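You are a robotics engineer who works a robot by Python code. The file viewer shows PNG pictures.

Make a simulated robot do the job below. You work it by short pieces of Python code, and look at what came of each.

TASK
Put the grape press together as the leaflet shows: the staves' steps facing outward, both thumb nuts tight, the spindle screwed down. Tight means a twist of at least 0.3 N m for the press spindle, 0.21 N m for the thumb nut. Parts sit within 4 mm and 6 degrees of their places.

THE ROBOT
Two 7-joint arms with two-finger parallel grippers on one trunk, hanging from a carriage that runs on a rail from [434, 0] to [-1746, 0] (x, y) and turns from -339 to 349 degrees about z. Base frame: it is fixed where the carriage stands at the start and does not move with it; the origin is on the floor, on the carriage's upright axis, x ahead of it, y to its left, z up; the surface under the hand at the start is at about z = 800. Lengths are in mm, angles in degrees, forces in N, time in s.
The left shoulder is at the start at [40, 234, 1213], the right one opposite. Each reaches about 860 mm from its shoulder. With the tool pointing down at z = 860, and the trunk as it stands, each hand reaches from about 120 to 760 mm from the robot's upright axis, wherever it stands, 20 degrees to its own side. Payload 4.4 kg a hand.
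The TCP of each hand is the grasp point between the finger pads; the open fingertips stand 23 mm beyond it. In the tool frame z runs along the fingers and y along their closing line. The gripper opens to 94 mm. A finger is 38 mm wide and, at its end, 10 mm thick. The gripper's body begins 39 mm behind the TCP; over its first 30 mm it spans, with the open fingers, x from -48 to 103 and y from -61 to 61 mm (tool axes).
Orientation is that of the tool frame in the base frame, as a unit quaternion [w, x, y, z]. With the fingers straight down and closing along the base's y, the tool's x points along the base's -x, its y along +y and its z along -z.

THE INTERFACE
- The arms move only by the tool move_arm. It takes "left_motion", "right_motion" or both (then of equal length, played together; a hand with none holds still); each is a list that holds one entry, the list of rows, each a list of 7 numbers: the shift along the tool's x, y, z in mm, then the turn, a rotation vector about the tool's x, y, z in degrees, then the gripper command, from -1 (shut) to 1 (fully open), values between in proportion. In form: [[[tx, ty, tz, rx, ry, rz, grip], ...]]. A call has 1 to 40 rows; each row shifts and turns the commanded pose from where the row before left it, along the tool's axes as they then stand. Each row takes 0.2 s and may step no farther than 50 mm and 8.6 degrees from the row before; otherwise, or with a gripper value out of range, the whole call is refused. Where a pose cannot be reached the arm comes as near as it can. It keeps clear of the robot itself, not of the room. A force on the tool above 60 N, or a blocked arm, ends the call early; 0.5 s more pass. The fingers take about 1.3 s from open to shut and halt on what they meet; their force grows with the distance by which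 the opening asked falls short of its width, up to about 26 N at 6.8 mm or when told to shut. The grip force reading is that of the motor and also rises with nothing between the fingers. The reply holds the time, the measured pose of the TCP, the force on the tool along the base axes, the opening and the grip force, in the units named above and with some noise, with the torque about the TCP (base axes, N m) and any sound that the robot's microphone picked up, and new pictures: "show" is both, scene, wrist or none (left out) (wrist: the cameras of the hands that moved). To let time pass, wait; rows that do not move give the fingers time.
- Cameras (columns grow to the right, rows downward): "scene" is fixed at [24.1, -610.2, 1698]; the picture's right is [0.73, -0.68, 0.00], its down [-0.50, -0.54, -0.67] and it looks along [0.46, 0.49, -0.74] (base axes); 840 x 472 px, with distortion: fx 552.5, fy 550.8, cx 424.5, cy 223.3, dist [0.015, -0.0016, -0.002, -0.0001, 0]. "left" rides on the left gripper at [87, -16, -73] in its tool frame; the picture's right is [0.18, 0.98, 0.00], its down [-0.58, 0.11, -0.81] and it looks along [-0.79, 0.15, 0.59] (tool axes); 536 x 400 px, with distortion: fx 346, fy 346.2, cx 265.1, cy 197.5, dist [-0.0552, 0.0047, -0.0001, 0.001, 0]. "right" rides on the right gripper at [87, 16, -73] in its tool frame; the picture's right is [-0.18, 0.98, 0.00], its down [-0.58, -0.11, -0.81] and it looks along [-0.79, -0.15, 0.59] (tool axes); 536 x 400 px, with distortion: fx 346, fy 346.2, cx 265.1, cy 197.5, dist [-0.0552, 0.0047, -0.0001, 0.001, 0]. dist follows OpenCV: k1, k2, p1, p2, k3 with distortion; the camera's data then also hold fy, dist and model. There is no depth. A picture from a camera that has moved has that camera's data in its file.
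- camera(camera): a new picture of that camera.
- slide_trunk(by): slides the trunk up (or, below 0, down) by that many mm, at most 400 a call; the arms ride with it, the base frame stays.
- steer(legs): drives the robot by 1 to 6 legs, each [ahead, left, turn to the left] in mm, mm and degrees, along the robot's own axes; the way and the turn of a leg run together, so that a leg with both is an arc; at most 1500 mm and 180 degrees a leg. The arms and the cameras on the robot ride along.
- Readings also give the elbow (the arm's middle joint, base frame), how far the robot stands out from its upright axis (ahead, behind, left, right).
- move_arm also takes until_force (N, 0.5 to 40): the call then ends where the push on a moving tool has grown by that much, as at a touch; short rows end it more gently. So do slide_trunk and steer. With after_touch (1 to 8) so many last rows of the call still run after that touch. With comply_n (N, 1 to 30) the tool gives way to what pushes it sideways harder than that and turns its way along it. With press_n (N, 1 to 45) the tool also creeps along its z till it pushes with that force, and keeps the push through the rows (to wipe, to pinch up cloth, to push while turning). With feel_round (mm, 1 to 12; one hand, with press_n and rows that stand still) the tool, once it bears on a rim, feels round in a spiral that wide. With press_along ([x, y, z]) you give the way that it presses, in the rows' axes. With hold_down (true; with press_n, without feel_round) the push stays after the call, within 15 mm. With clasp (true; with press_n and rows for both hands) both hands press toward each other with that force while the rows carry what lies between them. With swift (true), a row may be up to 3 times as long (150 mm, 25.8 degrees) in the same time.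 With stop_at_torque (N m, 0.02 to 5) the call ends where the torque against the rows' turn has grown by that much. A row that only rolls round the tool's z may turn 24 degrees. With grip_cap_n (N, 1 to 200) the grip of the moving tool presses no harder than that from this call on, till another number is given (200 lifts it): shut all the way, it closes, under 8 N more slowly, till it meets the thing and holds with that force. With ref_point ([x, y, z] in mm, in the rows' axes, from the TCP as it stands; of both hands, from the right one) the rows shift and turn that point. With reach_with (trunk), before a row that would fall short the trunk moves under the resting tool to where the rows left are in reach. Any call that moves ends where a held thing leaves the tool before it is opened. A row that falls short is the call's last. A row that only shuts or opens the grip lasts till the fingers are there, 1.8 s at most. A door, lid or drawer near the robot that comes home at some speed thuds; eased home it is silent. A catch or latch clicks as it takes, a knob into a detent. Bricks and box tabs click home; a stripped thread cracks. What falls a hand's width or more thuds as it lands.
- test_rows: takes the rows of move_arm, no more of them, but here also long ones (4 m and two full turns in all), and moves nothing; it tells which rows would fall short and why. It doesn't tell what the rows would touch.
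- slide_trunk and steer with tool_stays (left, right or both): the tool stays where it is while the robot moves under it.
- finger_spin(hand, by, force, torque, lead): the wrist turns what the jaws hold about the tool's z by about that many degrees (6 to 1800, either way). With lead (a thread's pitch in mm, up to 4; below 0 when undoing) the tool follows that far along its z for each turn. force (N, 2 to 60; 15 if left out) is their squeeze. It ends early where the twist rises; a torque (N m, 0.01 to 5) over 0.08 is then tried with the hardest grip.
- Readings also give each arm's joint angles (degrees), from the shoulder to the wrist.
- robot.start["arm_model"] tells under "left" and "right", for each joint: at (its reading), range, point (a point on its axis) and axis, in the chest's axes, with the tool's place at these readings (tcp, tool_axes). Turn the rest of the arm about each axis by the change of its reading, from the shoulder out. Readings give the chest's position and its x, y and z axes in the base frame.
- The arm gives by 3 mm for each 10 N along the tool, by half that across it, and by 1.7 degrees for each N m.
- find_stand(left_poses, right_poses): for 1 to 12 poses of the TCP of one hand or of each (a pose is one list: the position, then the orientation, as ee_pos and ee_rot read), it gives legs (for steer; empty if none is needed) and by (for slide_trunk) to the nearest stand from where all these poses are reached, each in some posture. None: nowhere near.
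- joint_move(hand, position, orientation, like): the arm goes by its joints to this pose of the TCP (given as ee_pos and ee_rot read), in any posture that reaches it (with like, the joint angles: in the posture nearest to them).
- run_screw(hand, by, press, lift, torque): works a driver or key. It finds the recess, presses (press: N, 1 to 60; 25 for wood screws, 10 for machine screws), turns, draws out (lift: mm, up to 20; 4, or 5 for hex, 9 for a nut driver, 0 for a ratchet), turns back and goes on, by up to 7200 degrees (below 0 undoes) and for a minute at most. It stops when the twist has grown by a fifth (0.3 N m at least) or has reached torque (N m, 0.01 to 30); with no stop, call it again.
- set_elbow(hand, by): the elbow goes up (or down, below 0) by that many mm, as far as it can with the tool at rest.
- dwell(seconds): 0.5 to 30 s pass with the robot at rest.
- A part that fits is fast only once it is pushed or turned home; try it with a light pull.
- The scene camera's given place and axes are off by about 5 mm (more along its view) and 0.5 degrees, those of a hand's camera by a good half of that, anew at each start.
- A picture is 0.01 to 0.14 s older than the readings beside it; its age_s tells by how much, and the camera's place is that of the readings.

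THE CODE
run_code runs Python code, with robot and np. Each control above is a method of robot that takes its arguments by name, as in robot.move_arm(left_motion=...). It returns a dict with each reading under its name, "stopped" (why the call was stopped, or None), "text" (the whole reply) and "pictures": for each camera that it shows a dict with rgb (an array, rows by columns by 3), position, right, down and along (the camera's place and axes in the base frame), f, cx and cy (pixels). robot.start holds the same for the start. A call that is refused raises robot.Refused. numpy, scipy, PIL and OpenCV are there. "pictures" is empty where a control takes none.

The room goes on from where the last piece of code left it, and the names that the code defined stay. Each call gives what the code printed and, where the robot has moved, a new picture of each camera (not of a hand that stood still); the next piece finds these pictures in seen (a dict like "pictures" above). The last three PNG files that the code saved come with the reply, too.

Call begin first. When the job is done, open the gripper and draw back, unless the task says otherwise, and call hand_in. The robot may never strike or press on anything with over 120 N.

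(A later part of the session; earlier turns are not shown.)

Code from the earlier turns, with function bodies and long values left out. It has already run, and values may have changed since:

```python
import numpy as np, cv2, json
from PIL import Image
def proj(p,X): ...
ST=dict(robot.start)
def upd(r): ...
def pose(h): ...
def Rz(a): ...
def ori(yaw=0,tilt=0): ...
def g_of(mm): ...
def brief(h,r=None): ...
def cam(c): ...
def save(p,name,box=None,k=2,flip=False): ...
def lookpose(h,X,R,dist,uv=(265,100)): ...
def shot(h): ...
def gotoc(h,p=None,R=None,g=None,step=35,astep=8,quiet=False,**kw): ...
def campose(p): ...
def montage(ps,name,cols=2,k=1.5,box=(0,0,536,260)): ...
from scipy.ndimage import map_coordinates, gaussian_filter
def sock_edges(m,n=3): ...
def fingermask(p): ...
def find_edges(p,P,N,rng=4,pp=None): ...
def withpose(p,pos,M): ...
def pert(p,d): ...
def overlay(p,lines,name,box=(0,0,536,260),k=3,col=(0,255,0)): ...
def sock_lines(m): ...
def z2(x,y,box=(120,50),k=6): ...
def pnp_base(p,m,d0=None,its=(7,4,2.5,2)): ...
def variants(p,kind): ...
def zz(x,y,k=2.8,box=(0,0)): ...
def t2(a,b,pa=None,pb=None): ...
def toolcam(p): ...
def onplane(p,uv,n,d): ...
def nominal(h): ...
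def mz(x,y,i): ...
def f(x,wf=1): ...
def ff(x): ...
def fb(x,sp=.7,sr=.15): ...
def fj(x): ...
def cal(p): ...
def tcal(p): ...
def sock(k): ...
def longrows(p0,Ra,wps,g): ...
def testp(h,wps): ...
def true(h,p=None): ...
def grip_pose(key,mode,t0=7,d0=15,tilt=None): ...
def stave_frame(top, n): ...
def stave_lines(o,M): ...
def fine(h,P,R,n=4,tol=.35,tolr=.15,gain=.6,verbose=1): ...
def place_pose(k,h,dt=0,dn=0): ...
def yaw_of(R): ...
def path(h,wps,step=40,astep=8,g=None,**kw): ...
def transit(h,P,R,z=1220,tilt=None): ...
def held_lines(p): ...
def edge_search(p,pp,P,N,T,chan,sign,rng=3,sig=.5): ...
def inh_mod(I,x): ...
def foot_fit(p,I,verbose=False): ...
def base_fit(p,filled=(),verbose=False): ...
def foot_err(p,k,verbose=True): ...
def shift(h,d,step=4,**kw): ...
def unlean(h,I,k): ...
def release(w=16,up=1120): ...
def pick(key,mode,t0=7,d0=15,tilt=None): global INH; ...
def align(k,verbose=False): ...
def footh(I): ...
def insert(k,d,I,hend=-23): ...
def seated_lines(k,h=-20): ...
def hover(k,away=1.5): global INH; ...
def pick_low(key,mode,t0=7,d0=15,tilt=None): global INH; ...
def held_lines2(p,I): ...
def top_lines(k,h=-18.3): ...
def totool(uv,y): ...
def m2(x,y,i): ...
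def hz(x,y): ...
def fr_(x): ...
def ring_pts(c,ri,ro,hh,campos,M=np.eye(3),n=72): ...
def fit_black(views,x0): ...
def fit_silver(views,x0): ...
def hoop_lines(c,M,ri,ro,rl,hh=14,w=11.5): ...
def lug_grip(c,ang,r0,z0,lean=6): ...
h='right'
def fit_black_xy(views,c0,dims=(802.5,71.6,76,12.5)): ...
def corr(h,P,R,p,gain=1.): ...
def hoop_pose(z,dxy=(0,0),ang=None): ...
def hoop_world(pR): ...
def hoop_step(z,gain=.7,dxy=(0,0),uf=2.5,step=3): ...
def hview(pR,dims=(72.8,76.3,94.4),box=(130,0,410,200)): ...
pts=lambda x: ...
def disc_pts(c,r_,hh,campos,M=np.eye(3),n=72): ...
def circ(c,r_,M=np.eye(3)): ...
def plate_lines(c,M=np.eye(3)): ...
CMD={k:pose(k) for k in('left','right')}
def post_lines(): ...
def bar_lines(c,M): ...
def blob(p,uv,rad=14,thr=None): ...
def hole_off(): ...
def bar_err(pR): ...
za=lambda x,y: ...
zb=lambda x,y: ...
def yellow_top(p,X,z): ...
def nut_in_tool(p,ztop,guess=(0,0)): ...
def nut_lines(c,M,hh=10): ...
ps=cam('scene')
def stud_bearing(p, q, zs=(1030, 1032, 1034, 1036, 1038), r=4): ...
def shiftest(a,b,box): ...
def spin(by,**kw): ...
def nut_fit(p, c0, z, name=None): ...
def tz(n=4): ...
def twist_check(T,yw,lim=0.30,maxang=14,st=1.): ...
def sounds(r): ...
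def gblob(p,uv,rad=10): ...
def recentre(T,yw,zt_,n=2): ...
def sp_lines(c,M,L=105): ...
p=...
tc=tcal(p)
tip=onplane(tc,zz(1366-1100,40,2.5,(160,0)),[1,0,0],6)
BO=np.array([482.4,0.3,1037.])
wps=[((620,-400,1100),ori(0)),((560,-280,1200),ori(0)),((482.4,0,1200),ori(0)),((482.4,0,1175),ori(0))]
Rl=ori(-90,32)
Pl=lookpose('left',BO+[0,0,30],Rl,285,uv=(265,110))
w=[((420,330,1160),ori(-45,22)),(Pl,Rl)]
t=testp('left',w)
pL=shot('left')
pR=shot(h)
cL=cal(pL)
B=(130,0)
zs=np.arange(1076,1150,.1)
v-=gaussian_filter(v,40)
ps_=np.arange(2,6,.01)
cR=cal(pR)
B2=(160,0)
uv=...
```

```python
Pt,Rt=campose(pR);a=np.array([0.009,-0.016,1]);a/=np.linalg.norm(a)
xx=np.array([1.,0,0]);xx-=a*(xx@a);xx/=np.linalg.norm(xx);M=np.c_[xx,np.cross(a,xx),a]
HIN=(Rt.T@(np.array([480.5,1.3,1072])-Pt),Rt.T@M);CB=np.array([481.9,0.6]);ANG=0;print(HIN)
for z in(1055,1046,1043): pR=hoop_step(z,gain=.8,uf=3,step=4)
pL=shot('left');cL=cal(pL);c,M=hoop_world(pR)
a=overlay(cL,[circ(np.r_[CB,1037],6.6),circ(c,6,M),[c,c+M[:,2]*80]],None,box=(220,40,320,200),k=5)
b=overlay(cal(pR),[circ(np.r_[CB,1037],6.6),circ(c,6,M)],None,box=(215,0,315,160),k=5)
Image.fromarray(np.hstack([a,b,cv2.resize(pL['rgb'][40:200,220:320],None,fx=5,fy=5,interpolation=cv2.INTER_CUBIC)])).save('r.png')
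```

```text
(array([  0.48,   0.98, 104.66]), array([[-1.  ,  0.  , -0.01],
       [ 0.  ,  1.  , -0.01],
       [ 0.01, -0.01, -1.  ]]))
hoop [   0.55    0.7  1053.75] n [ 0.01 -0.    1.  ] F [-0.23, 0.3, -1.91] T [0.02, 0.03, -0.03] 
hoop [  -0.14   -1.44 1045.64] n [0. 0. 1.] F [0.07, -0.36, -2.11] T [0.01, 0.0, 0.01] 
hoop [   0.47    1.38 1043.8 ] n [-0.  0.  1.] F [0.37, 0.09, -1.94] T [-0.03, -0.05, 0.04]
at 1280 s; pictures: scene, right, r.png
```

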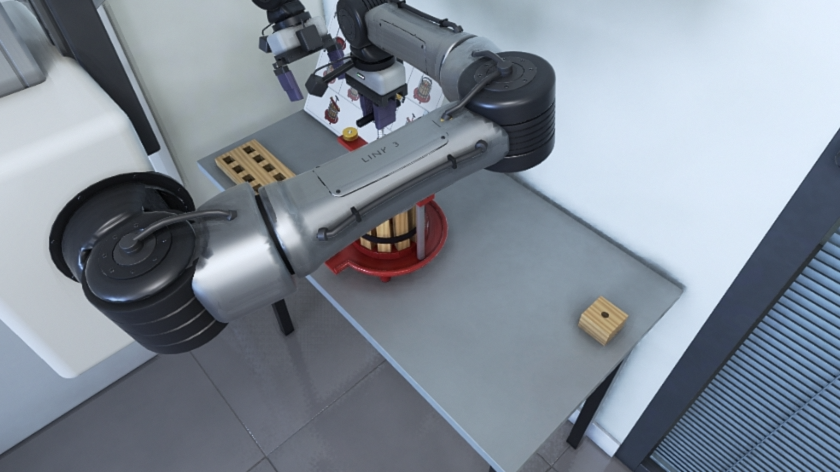

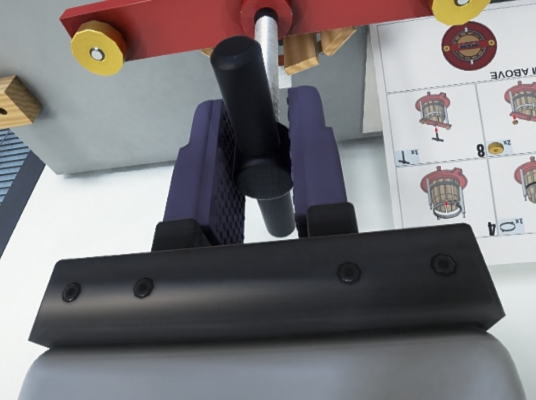

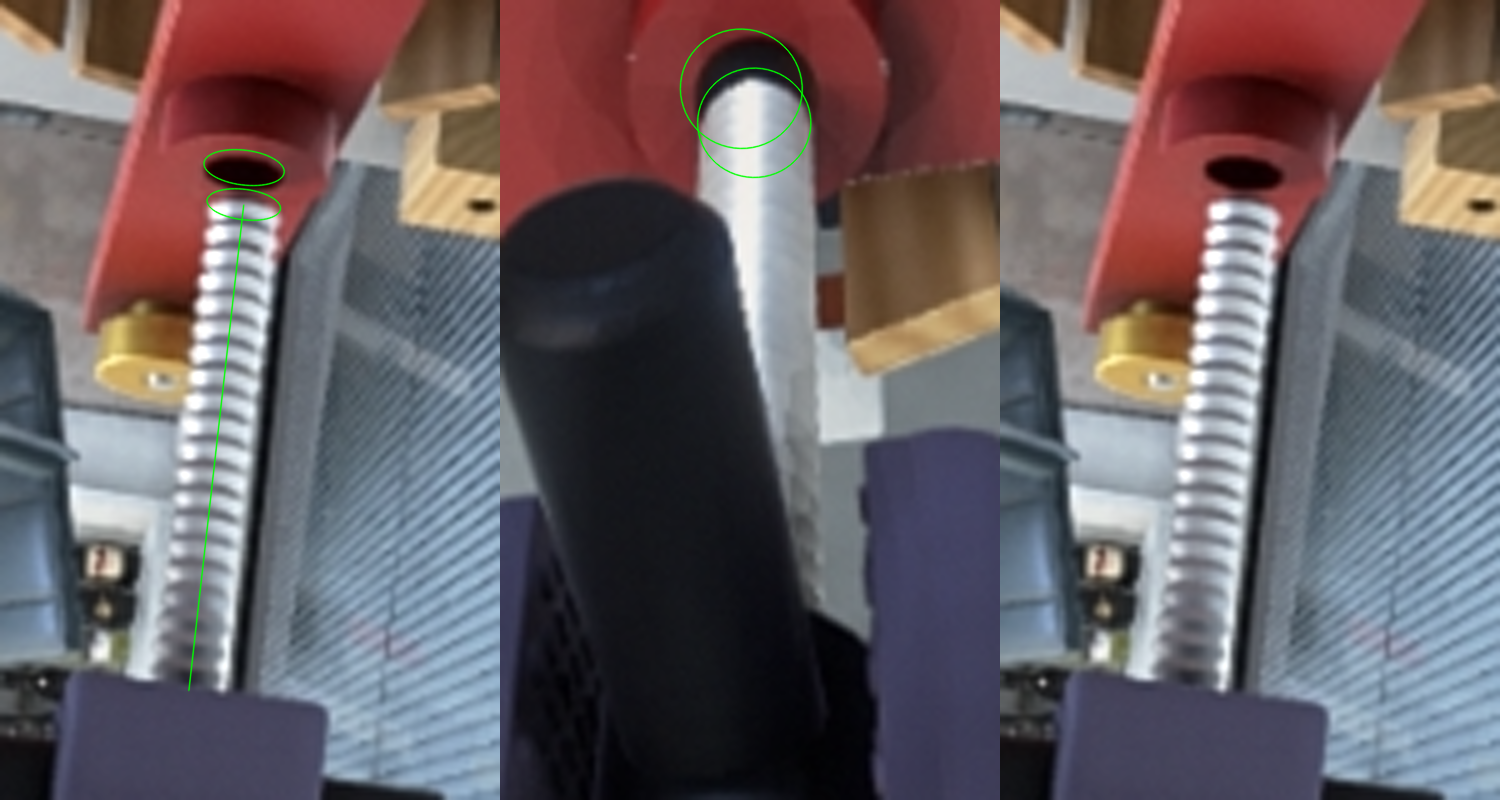

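```python
r=shift(h,(0,0,-30),step=1.5,until_force=3);brief(h)
def both(name='r.png'):
    global pL,pR
    pR=shot(h);pL=shot('left');c,M=hoop_world(pR);print('tip',c-np.r_[CB,0],np.round(M[:,2],3),ST['right_mean force'],ST['right_wrist_torque'])
    a=cv2.resize(pL['rgb'][20:240,180:360],None,fx=4,fy=4,interpolation=cv2.INTER_CUBIC);b=cv2.resize(pR['rgb'][0:220,175:355],None,fx=4,fy=4,interpolation=cv2.INTER_CUBIC)
    Image.fromarray(np.hstack([a,b])).save(name)
both()
```

```text
right t 1282.0 p [ 483.1    1.5 1134.3] yaw -0.1 z [ 0.01 -0.02 -1.  ] F [0.7, -0.2, -3.0] T [0.01, -0.02, 0.0] open 21.4 ff 26.3 stop stopped in row 10 (right hand): the force on the tool changed by as much as was asked; the commanded pose now lies on the row's line, as far along as the tool got
tip [   1.56   -0.3  1029.39] [0. 0. 1.] [0.73, -0.13, -3.23] [0.09, 0.0, -0.02]
at 1283 s; pictures: scene, right, r.png
```

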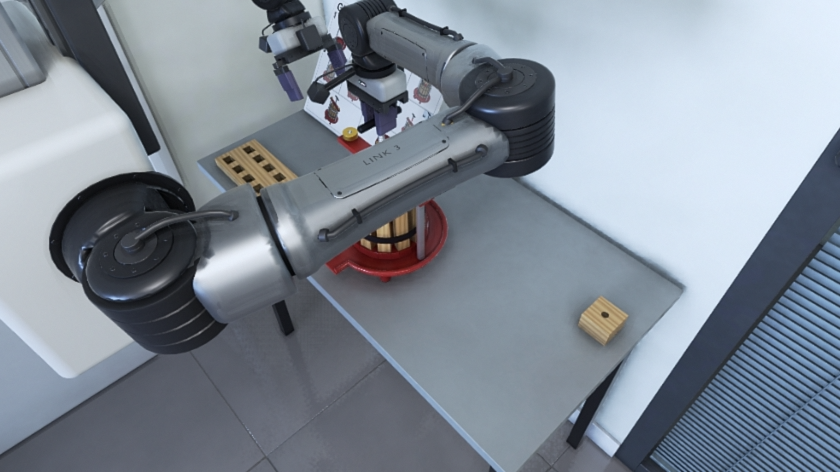

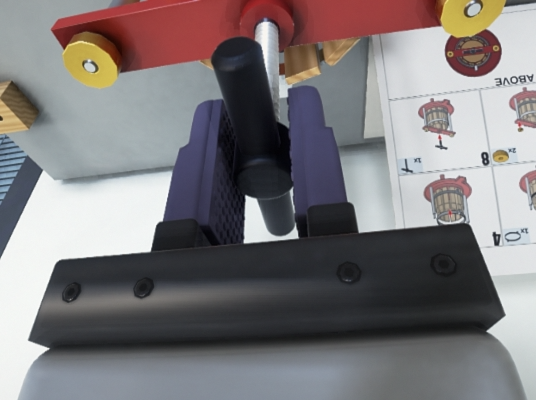

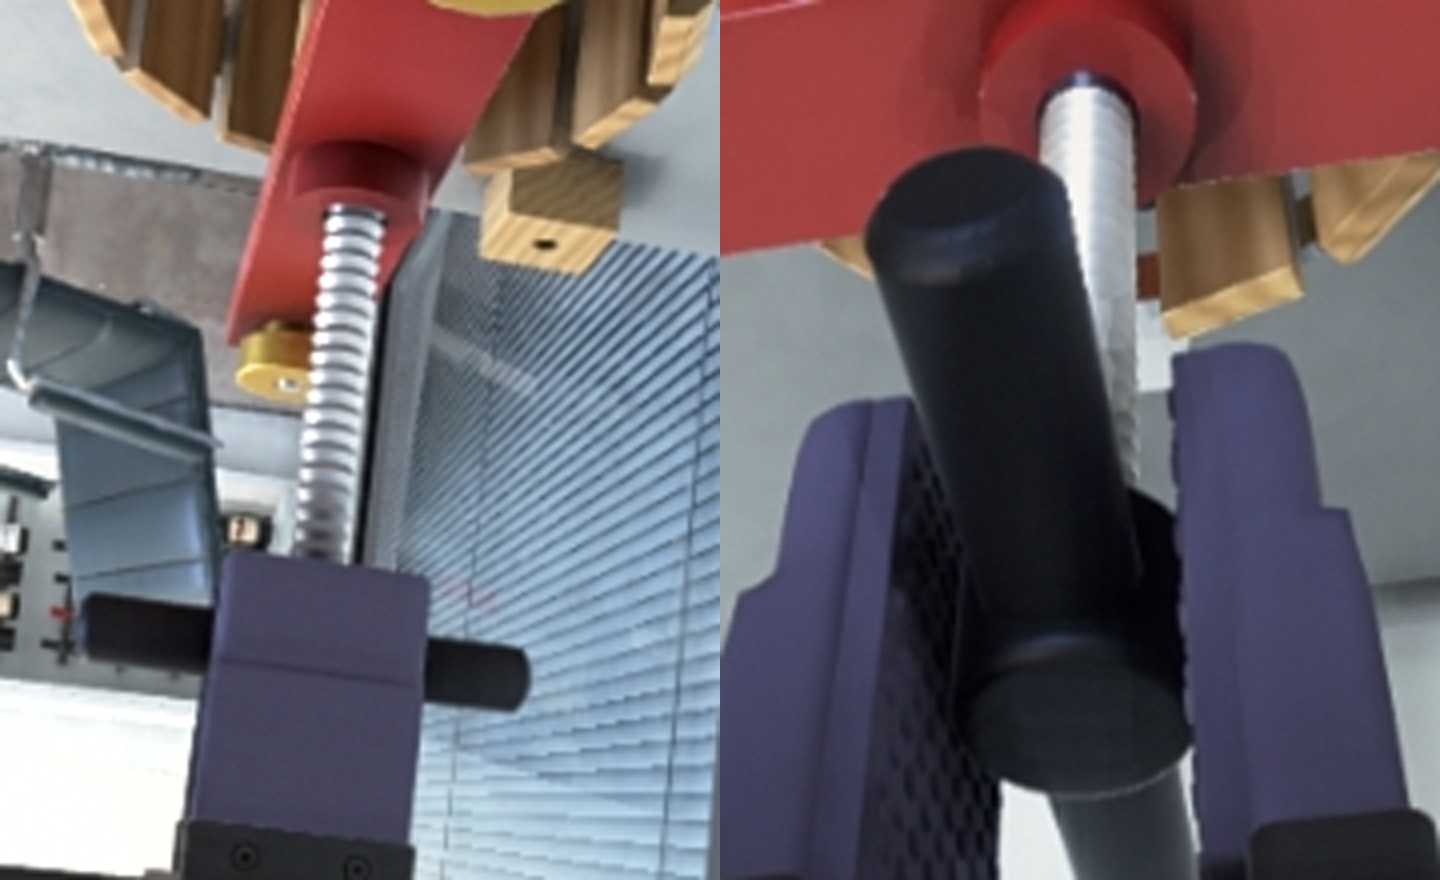

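```python
gotoc('left',CMD['left'][0]+[0,80,25],quiet=True,step=20)
def screw(ang,axis_xy=None,lead=4.,st=8,**kw):
    P0,R0_=CMD[h];a=P0.copy() if axis_xy is None else np.r_[axis_xy,P0[2]]
    n=int(np.ceil(abs(ang)/st));w=[]
    for i in range(1,n+1):
        t=ang*i/n;w.append((a+Rz(-t)@(P0-a)-[0,0,lead*t/360],Rz(-t)@R0_))
    return path(h,w,astep=8.5,**kw)
ax=(CMD[h][0]+CMD[h][1]@HIN[0])[:2];print(ax,CMD[h][0],ST['right_joint angles'])
shift(h,(0,0,-1.5),step=.75);both()
r=screw(80,ax,stop_at_torque=0.3);print(sounds(r),ST['right_joint angles']);both()
shift(h,(0,0,3),step=1);both('r2.png')
shift(h,(0,0,-2),step=1);both('r3.png')
```

```text
[483.67   0.81] [ 483.1    1.5 1134.3] [97.5, 16.8, -97.5, 101.8, 95.3, -84.1, 83.9]
tip [   1.61   -0.23 1029.3 ] [-0. -0.  1.] [3.6, -0.42, 0.87] [0.09, 0.01, 0.01]
["right joints allow a turn about the tool's z of: [10.0, -330.0]"] [98.5, 16.5, -99.5, 101.1, 97.3, -82.4, 162.9]
tip [   0.69   -0.07 1029.08] [-0. -0.  1.] [-2.94, -1.97, 3.0] [0.04, -0.01, 0.05]
tip [   0.79   -0.02 1029.16] [-0. -0.  1.] [-3.03, -0.17, -3.8] [0.04, -0.05, 0.01]
tip [   0.78   -0.03 1029.16] [-0. -0.  1.] [-4.28, -0.74, 0.75] [0.02, -0.03, 0.0]
at 1293 s; pictures: scene, right, left, r.png, r2.png, r3.png
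```

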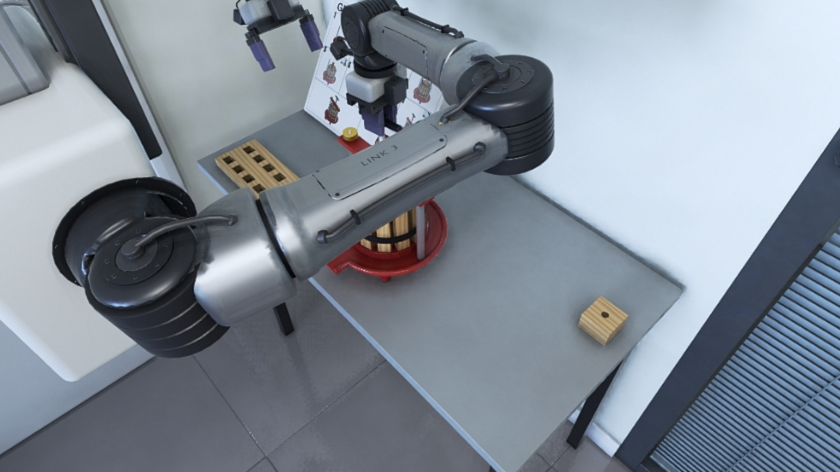

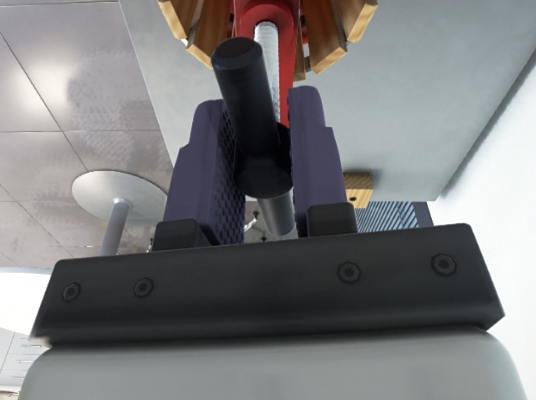

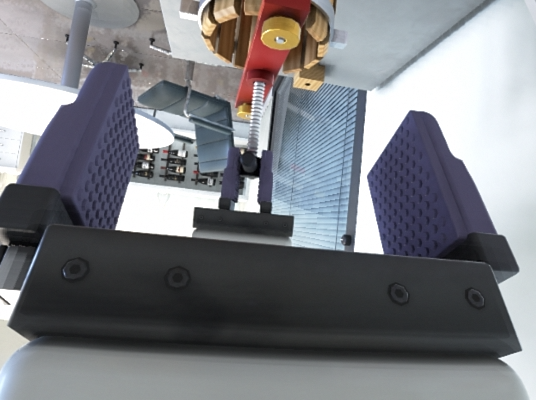

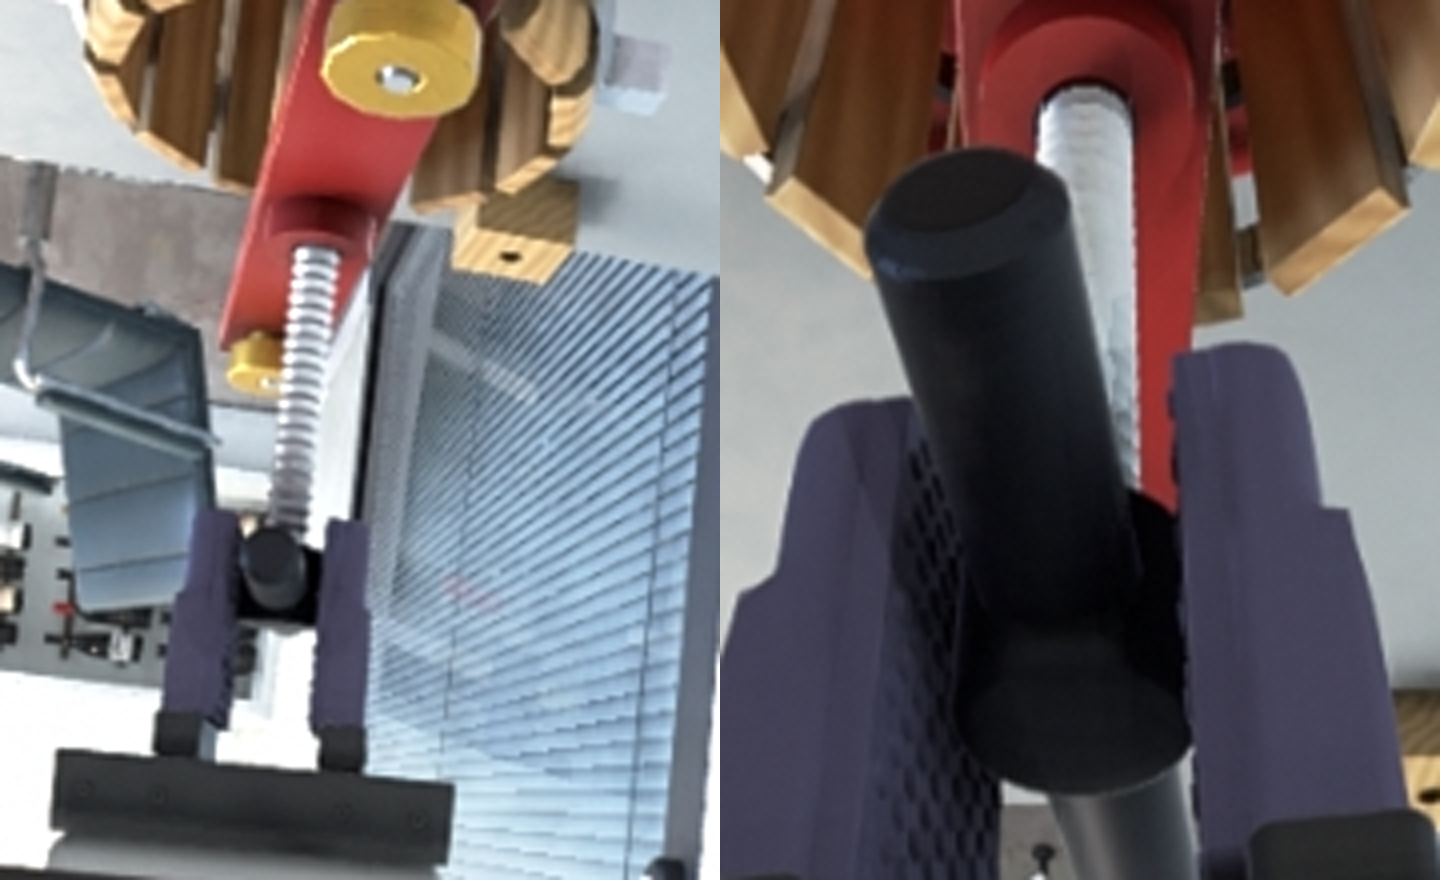

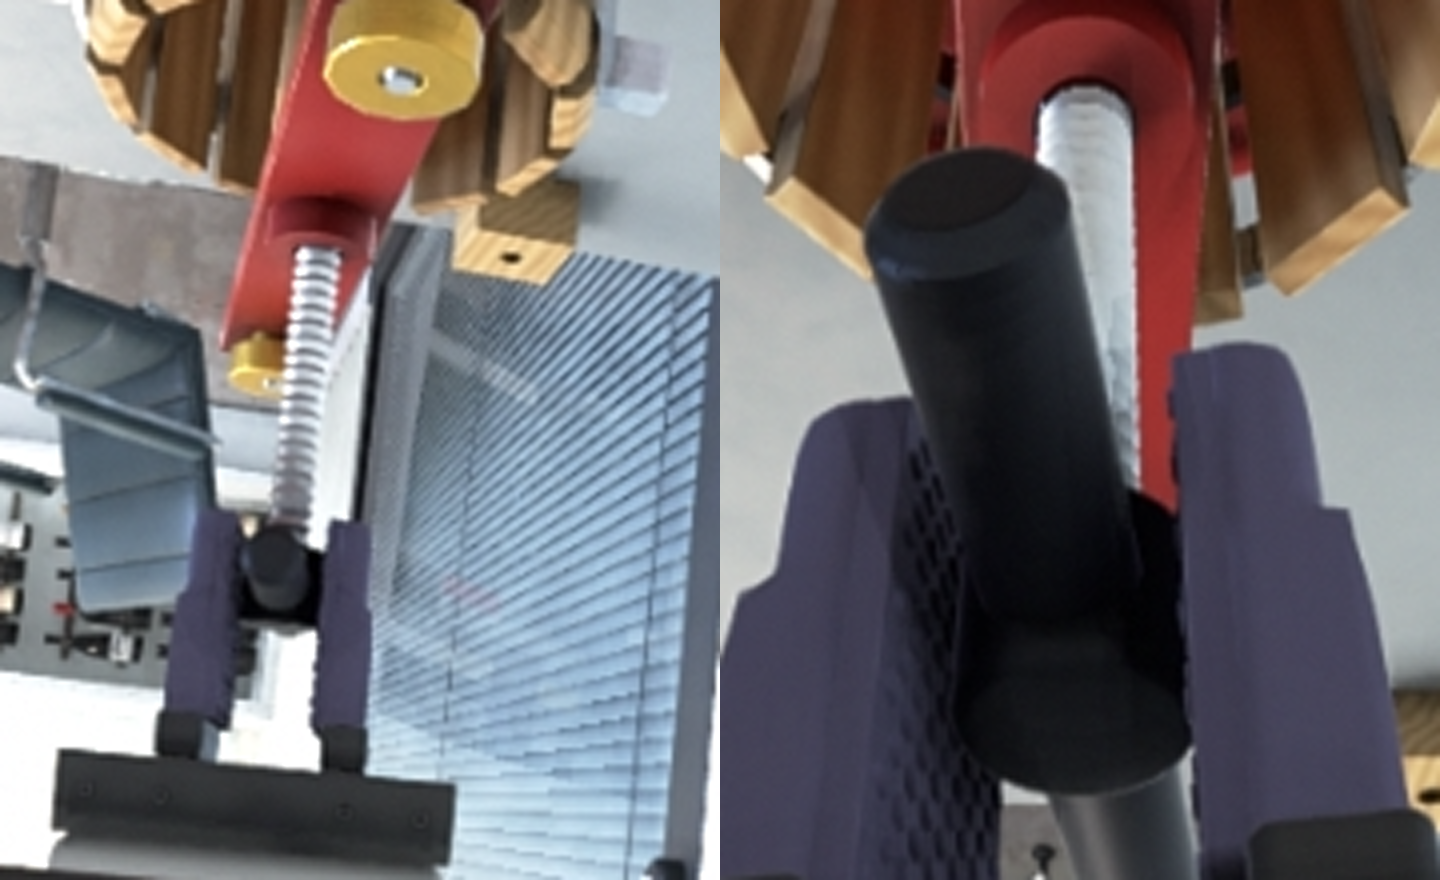

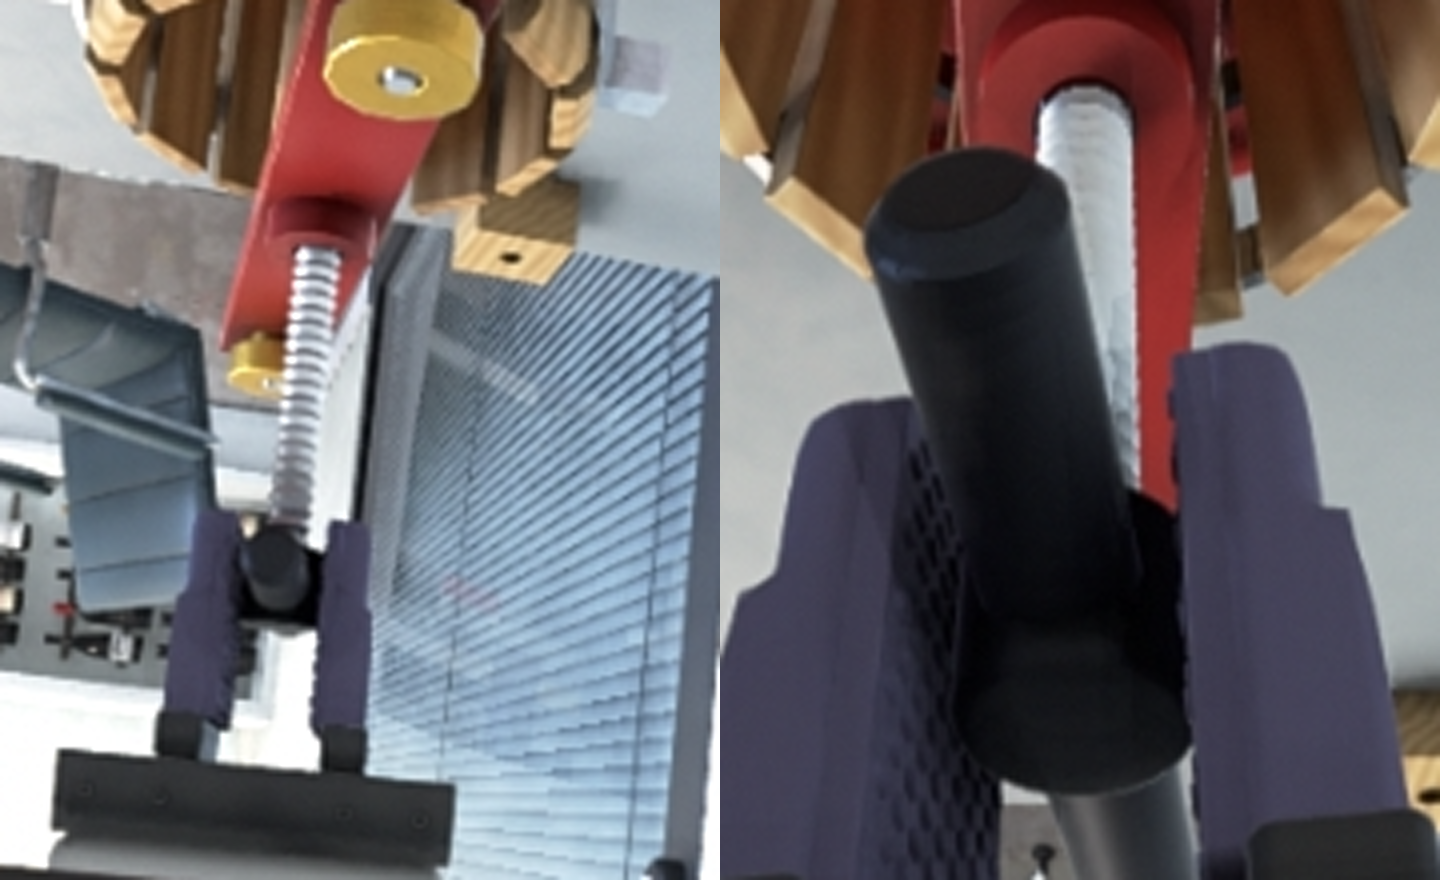

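```python
AX=np.array([482.4,0.4]);ZH=1134.7;HY=-80.;TOT=80
def regrip(yw_from,yw,dz=-1):
    gotoc(h,g=g_of(46),quiet=True)
    up=np.r_[CMD[h][0][:2],ZH+29]
    w=[(up,CMD[h][1])]+[(up,ori(a)) for a in np.linspace(yw_from,yw,4)[1:]]
    path(h,w,step=15,astep=8.5)
    p=shot(h);P1,R1=corr(h,np.r_[AX,ZH+29],ori(yw),p,.7)
    r=gotoc(h,P1-[0,0,29-dz],R1,step=6,until_force=4,quiet=True)
    if r['stopped']: print('STOP',r['stopped']);return None
    p=shot(h);e=campose(p)[0]-np.r_[AX,ZH+dz]
    if np.abs(e[:2]).max()>.8:
        P1,R1=corr(h,np.r_[AX,ZH+dz],ori(yw),p,.6);gotoc(h,P1,R1,quiet=True);p=shot(h)
    return p
p=regrip(-80,100)
print(campose(p)[0],ST['right_joint angles'],ST['right_elbow'])
overlay(cal(p),sp_lines(np.r_[AX,ZH],Rz(100))+[circ(np.r_[AX,1037],6.6)],'r.png',box=(130,0,400,260),k=3.6)
ps2=cam('scene');print(shiftest(ps['rgb'],ps2['rgb'],(340,225,440,275)))
```

```text
[ 482.6     0.1  1133.25] [92.2, 17.5, -92.2, 101.7, 91.5, -87.9, -16.3] [417.1, -318.6, 1303.6]
(array([0.59, 0.54], dtype=float32), 0.582)
at 1304 s; pictures: scene, right, r.png
```

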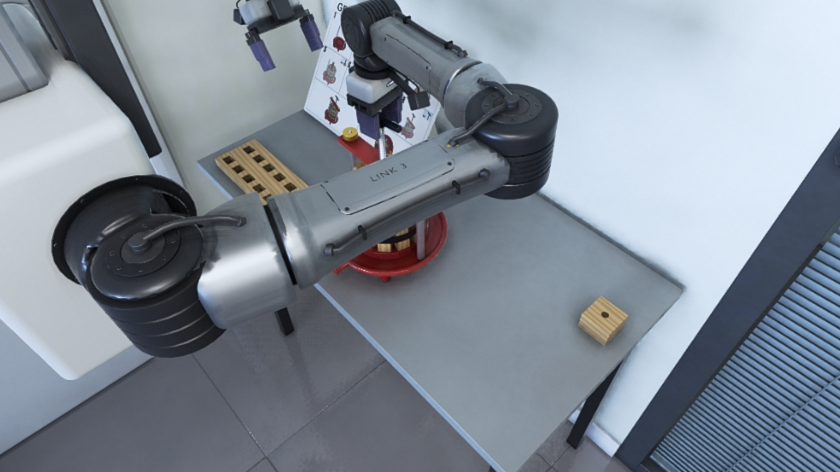

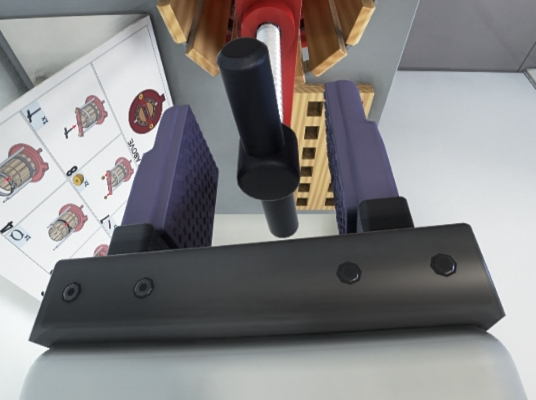

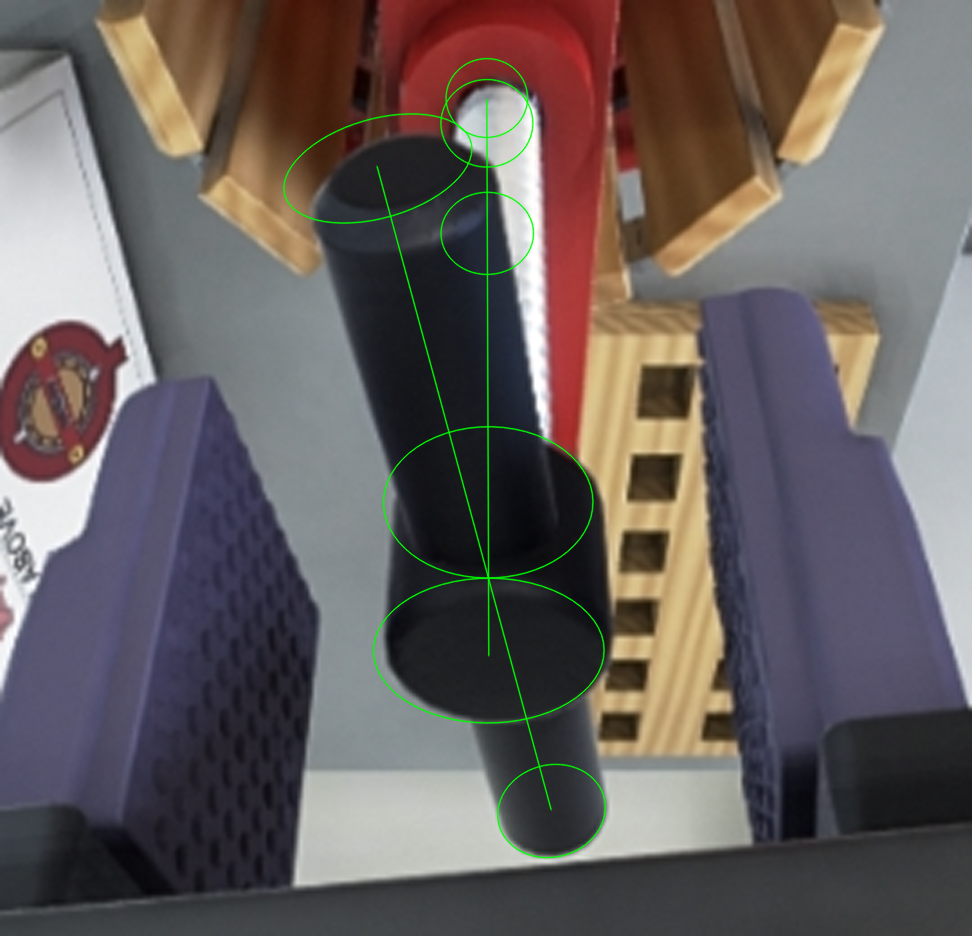

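```python
AX=np.array([481.8,0.4])
def stroke(ang,tq=0.25,st=8):
    global ZH,TOT,HY
    gotoc(h,g=-1,quiet=True);upd(robot.dwell(seconds=.5));F0=ST['right_mean force'];y0=yaw_of(pose(h)[1])
    r=screw(ang,None,stop_at_torque=tq,st=st);T1=ST['right_wrist_torque']
    upd(robot.dwell(seconds=.5));y1=yaw_of(pose(h)[1]);d=(y0-y1+30)%360-30
    TOT+=d;ZH-=4*d/360;HY=y1
    print('turned %.0f tot %.0f ZH %.1f'%(d,TOT,ZH),'F0',F0,'F1',ST['right_mean force'],'T',T1,ST['right_wrist_torque'],'z',pose(h)[0],'j',ST['right_joint angles'][5:],'elb',ST['right_elbow'][2],[s for s in sounds(r) if 'joints allow' not in s])
    return r
r=stroke(150)
if not r['stopped']:
    p=regrip(HY,HY+180)
    if p is not None: r=stroke(180)
both()
```

```text
turned 150 tot 230 ZH 1133.0 F0 [-2.26, -1.81, 0.77] F1 [-1.9, -1.93, 1.0] T [-0.15, 0.2, 0.06] [-0.13, 0.13, 0.07] z [ 482.6    1.2 1130.8] j [-85.7, 133.7] elb 1316.7 []
turned 180 tot 410 ZH 1131.0 F0 [-0.07, -0.26, 0.01] F1 [1.61, -1.08, 2.6] T [-0.1, -0.06, 0.06] [-0.11, -0.11, 0.07] z [ 482.8    0.3 1129.6] j [-90.3, 133.9] elb 1294.9 []
tip [   0.59    1.13 1026.44] [-0.01 -0.02  1.  ] [1.22, -0.7, 2.94] [-0.12, -0.09, 0.05]
at 1327 s; pictures: scene, right, r.png
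```

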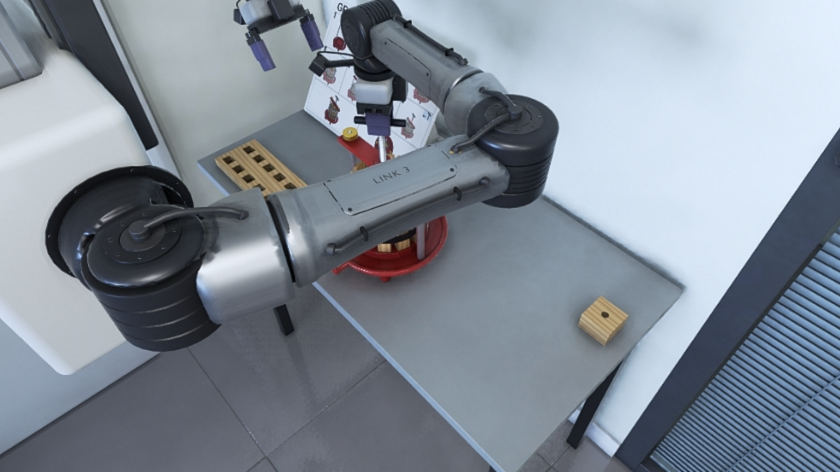

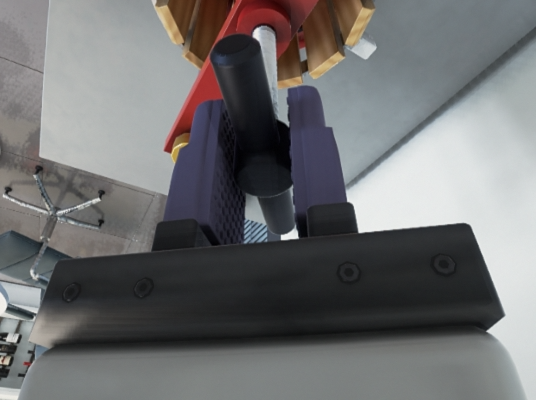

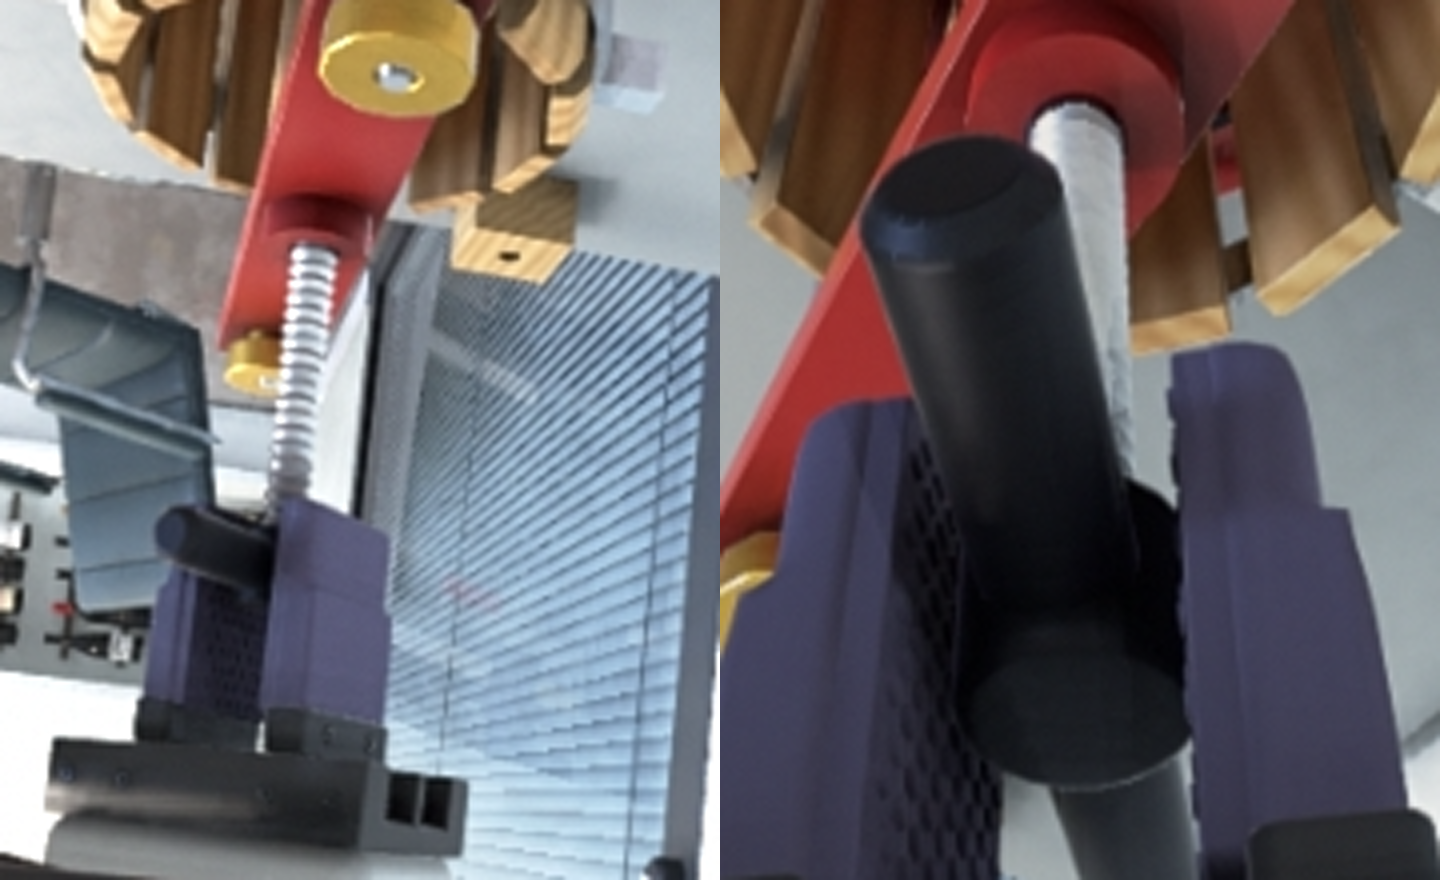

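```python
for i in range(4):
    p=regrip(HY,130 if abs(HY+50)<3 else HY+180)
    if p is None: break
    r=stroke(180)
    if r['stopped'] or np.abs(ST['right_mean force']).max()>8: break
both()
```

```text
turned 181 tot 591 ZH 1129.0 F0 [0.35, 0.66, 0.25] F1 [3.73, -2.35, 0.46] T [-0.24, 0.06, 0.03] [-0.25, 0.04, 0.04] z [ 483.2    1.2 1129.4] j [-93.7, 134.2] elb 1270.9 []
turned 180 tot 771 ZH 1127.0 F0 [-1.06, -0.96, 0.31] F1 [1.42, -4.43, -0.62] T [-0.22, 0.05, 0.06] [-0.19, 0.11, 0.12] z [ 483.6    0.8 1126. ] j [-97.3, 133.6] elb 1247.4 []
turned 180 tot 951 ZH 1125.0 F0 [-0.25, 0.3, -0.12] F1 [3.7, -3.37, 0.37] T [-0.06, -0.02, 0.05] [-0.02, 0.05, 0.05] z [ 482.3    0.5 1123.4] j [-98.5, 133.8] elb 1242.5 []
turned 180 tot 1132 ZH 1123.0 F0 [-0.78, -0.12, 0.34] F1 [-3.26, 1.53, 2.35] T [-0.03, 0.0, 0.07] [-0.04, 0.04, 0.09] z [ 482.2    0.6 1121.4] j [-99.0, 133.3] elb 1237.8 []
tip [   1.58    0.33 1016.71] [-0.01 -0.02  1.  ] [-2.78, 1.16, 1.98] [-0.01, 0.06, 0.06]
at 1399 s; pictures: scene, right, r.png
```

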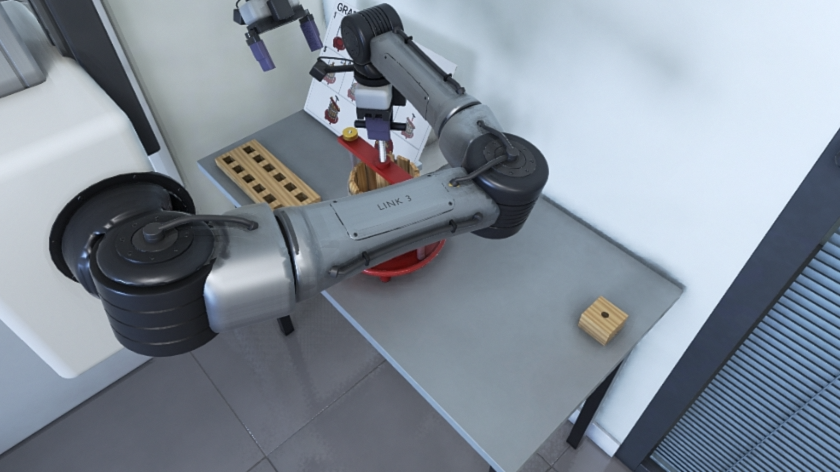

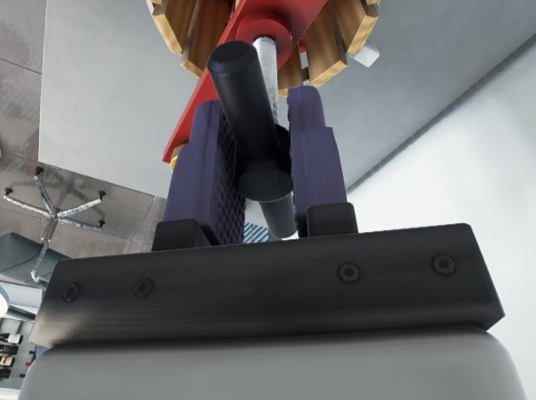

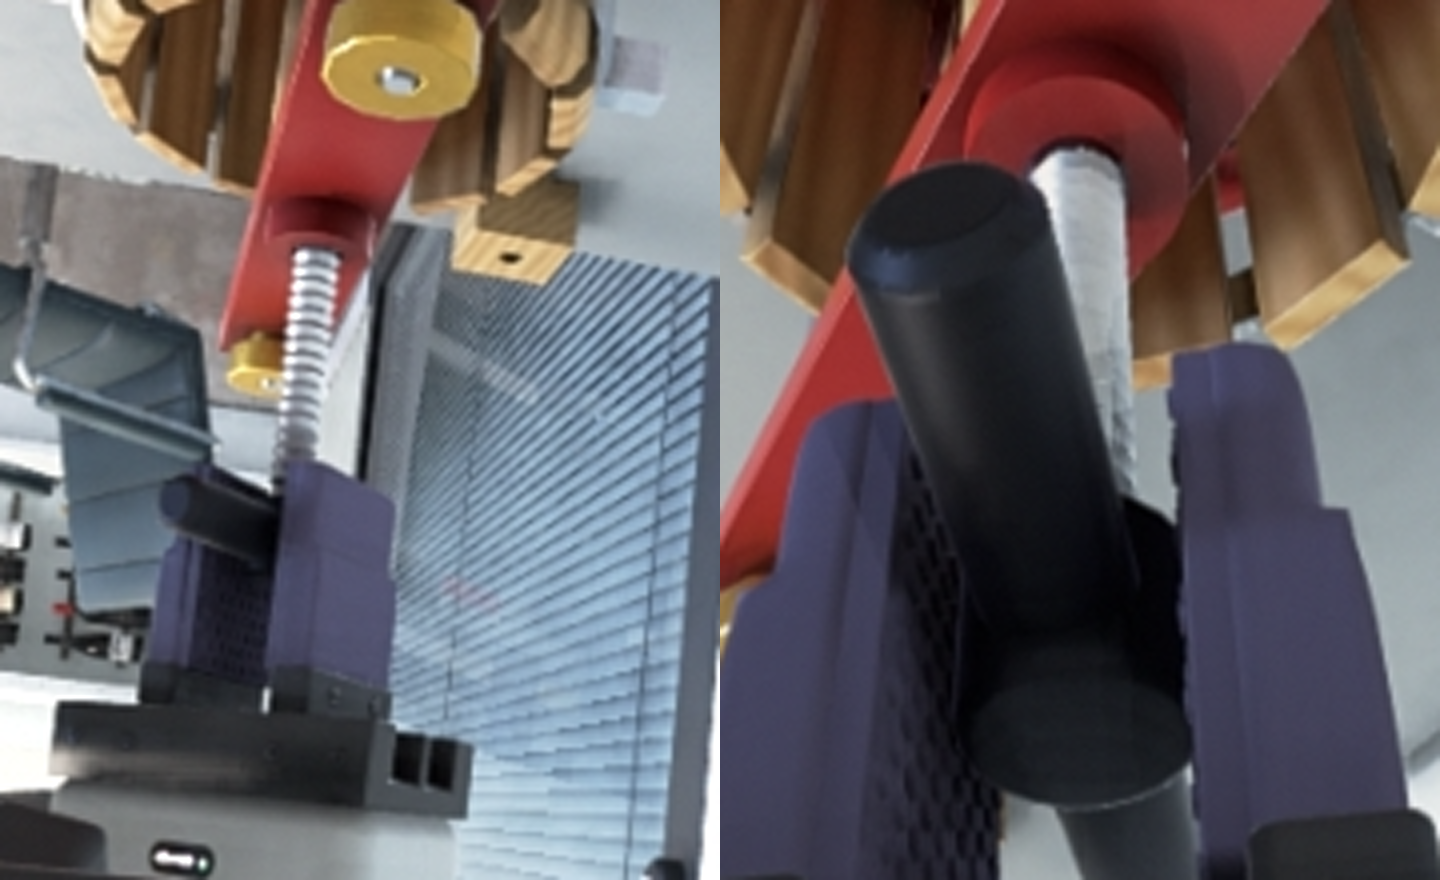

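```python
AX=np.array([481.9,0.2])
for i in range(5):
    p=regrip(HY,130 if abs(HY+50)<3 else HY+180)
    if p is None: break
    r=stroke(180,tq=0.25,st=6)
    if r['stopped'] or np.abs(ST['right_mean force']).max()>8: break
both()
```

```text
turned 180 tot 1311 ZH 1121.0 F0 [-0.46, -1.58, -0.29] F1 [-1.0, -0.95, 5.69] T [0.01, 0.05, 0.08] [-0.03, 0.04, 0.04] z [ 483.3   -0.1 1120. ] j [-99.5, 133.0] elb 1232.2 []
STOPPED stopped in row 21 (right hand): the torque grew by the amount asked; the commanded pose is now the measured one
turned 122 tot 1434 ZH 1119.7 F0 [1.28, 0.8, -0.12] F1 [0.14, 0.42, 0.07] T [-0.02, 0.02, -0.14] [-0.03, -0.01, -0.2] z [ 484.5    0.5 1119. ] j [-99.4, 75.5] elb 1230.8 ['stopped in row 21 (right hand): the torque grew by the amount asked; the commanded pose is now the measured one']
tip [  -0.03    1.47 1013.35] [ 0.01 -0.01  1.  ] [0.07, 0.32, 0.21] [-0.01, 0.0, -0.19]
at 1434 s; pictures: scene, right, r.png
```

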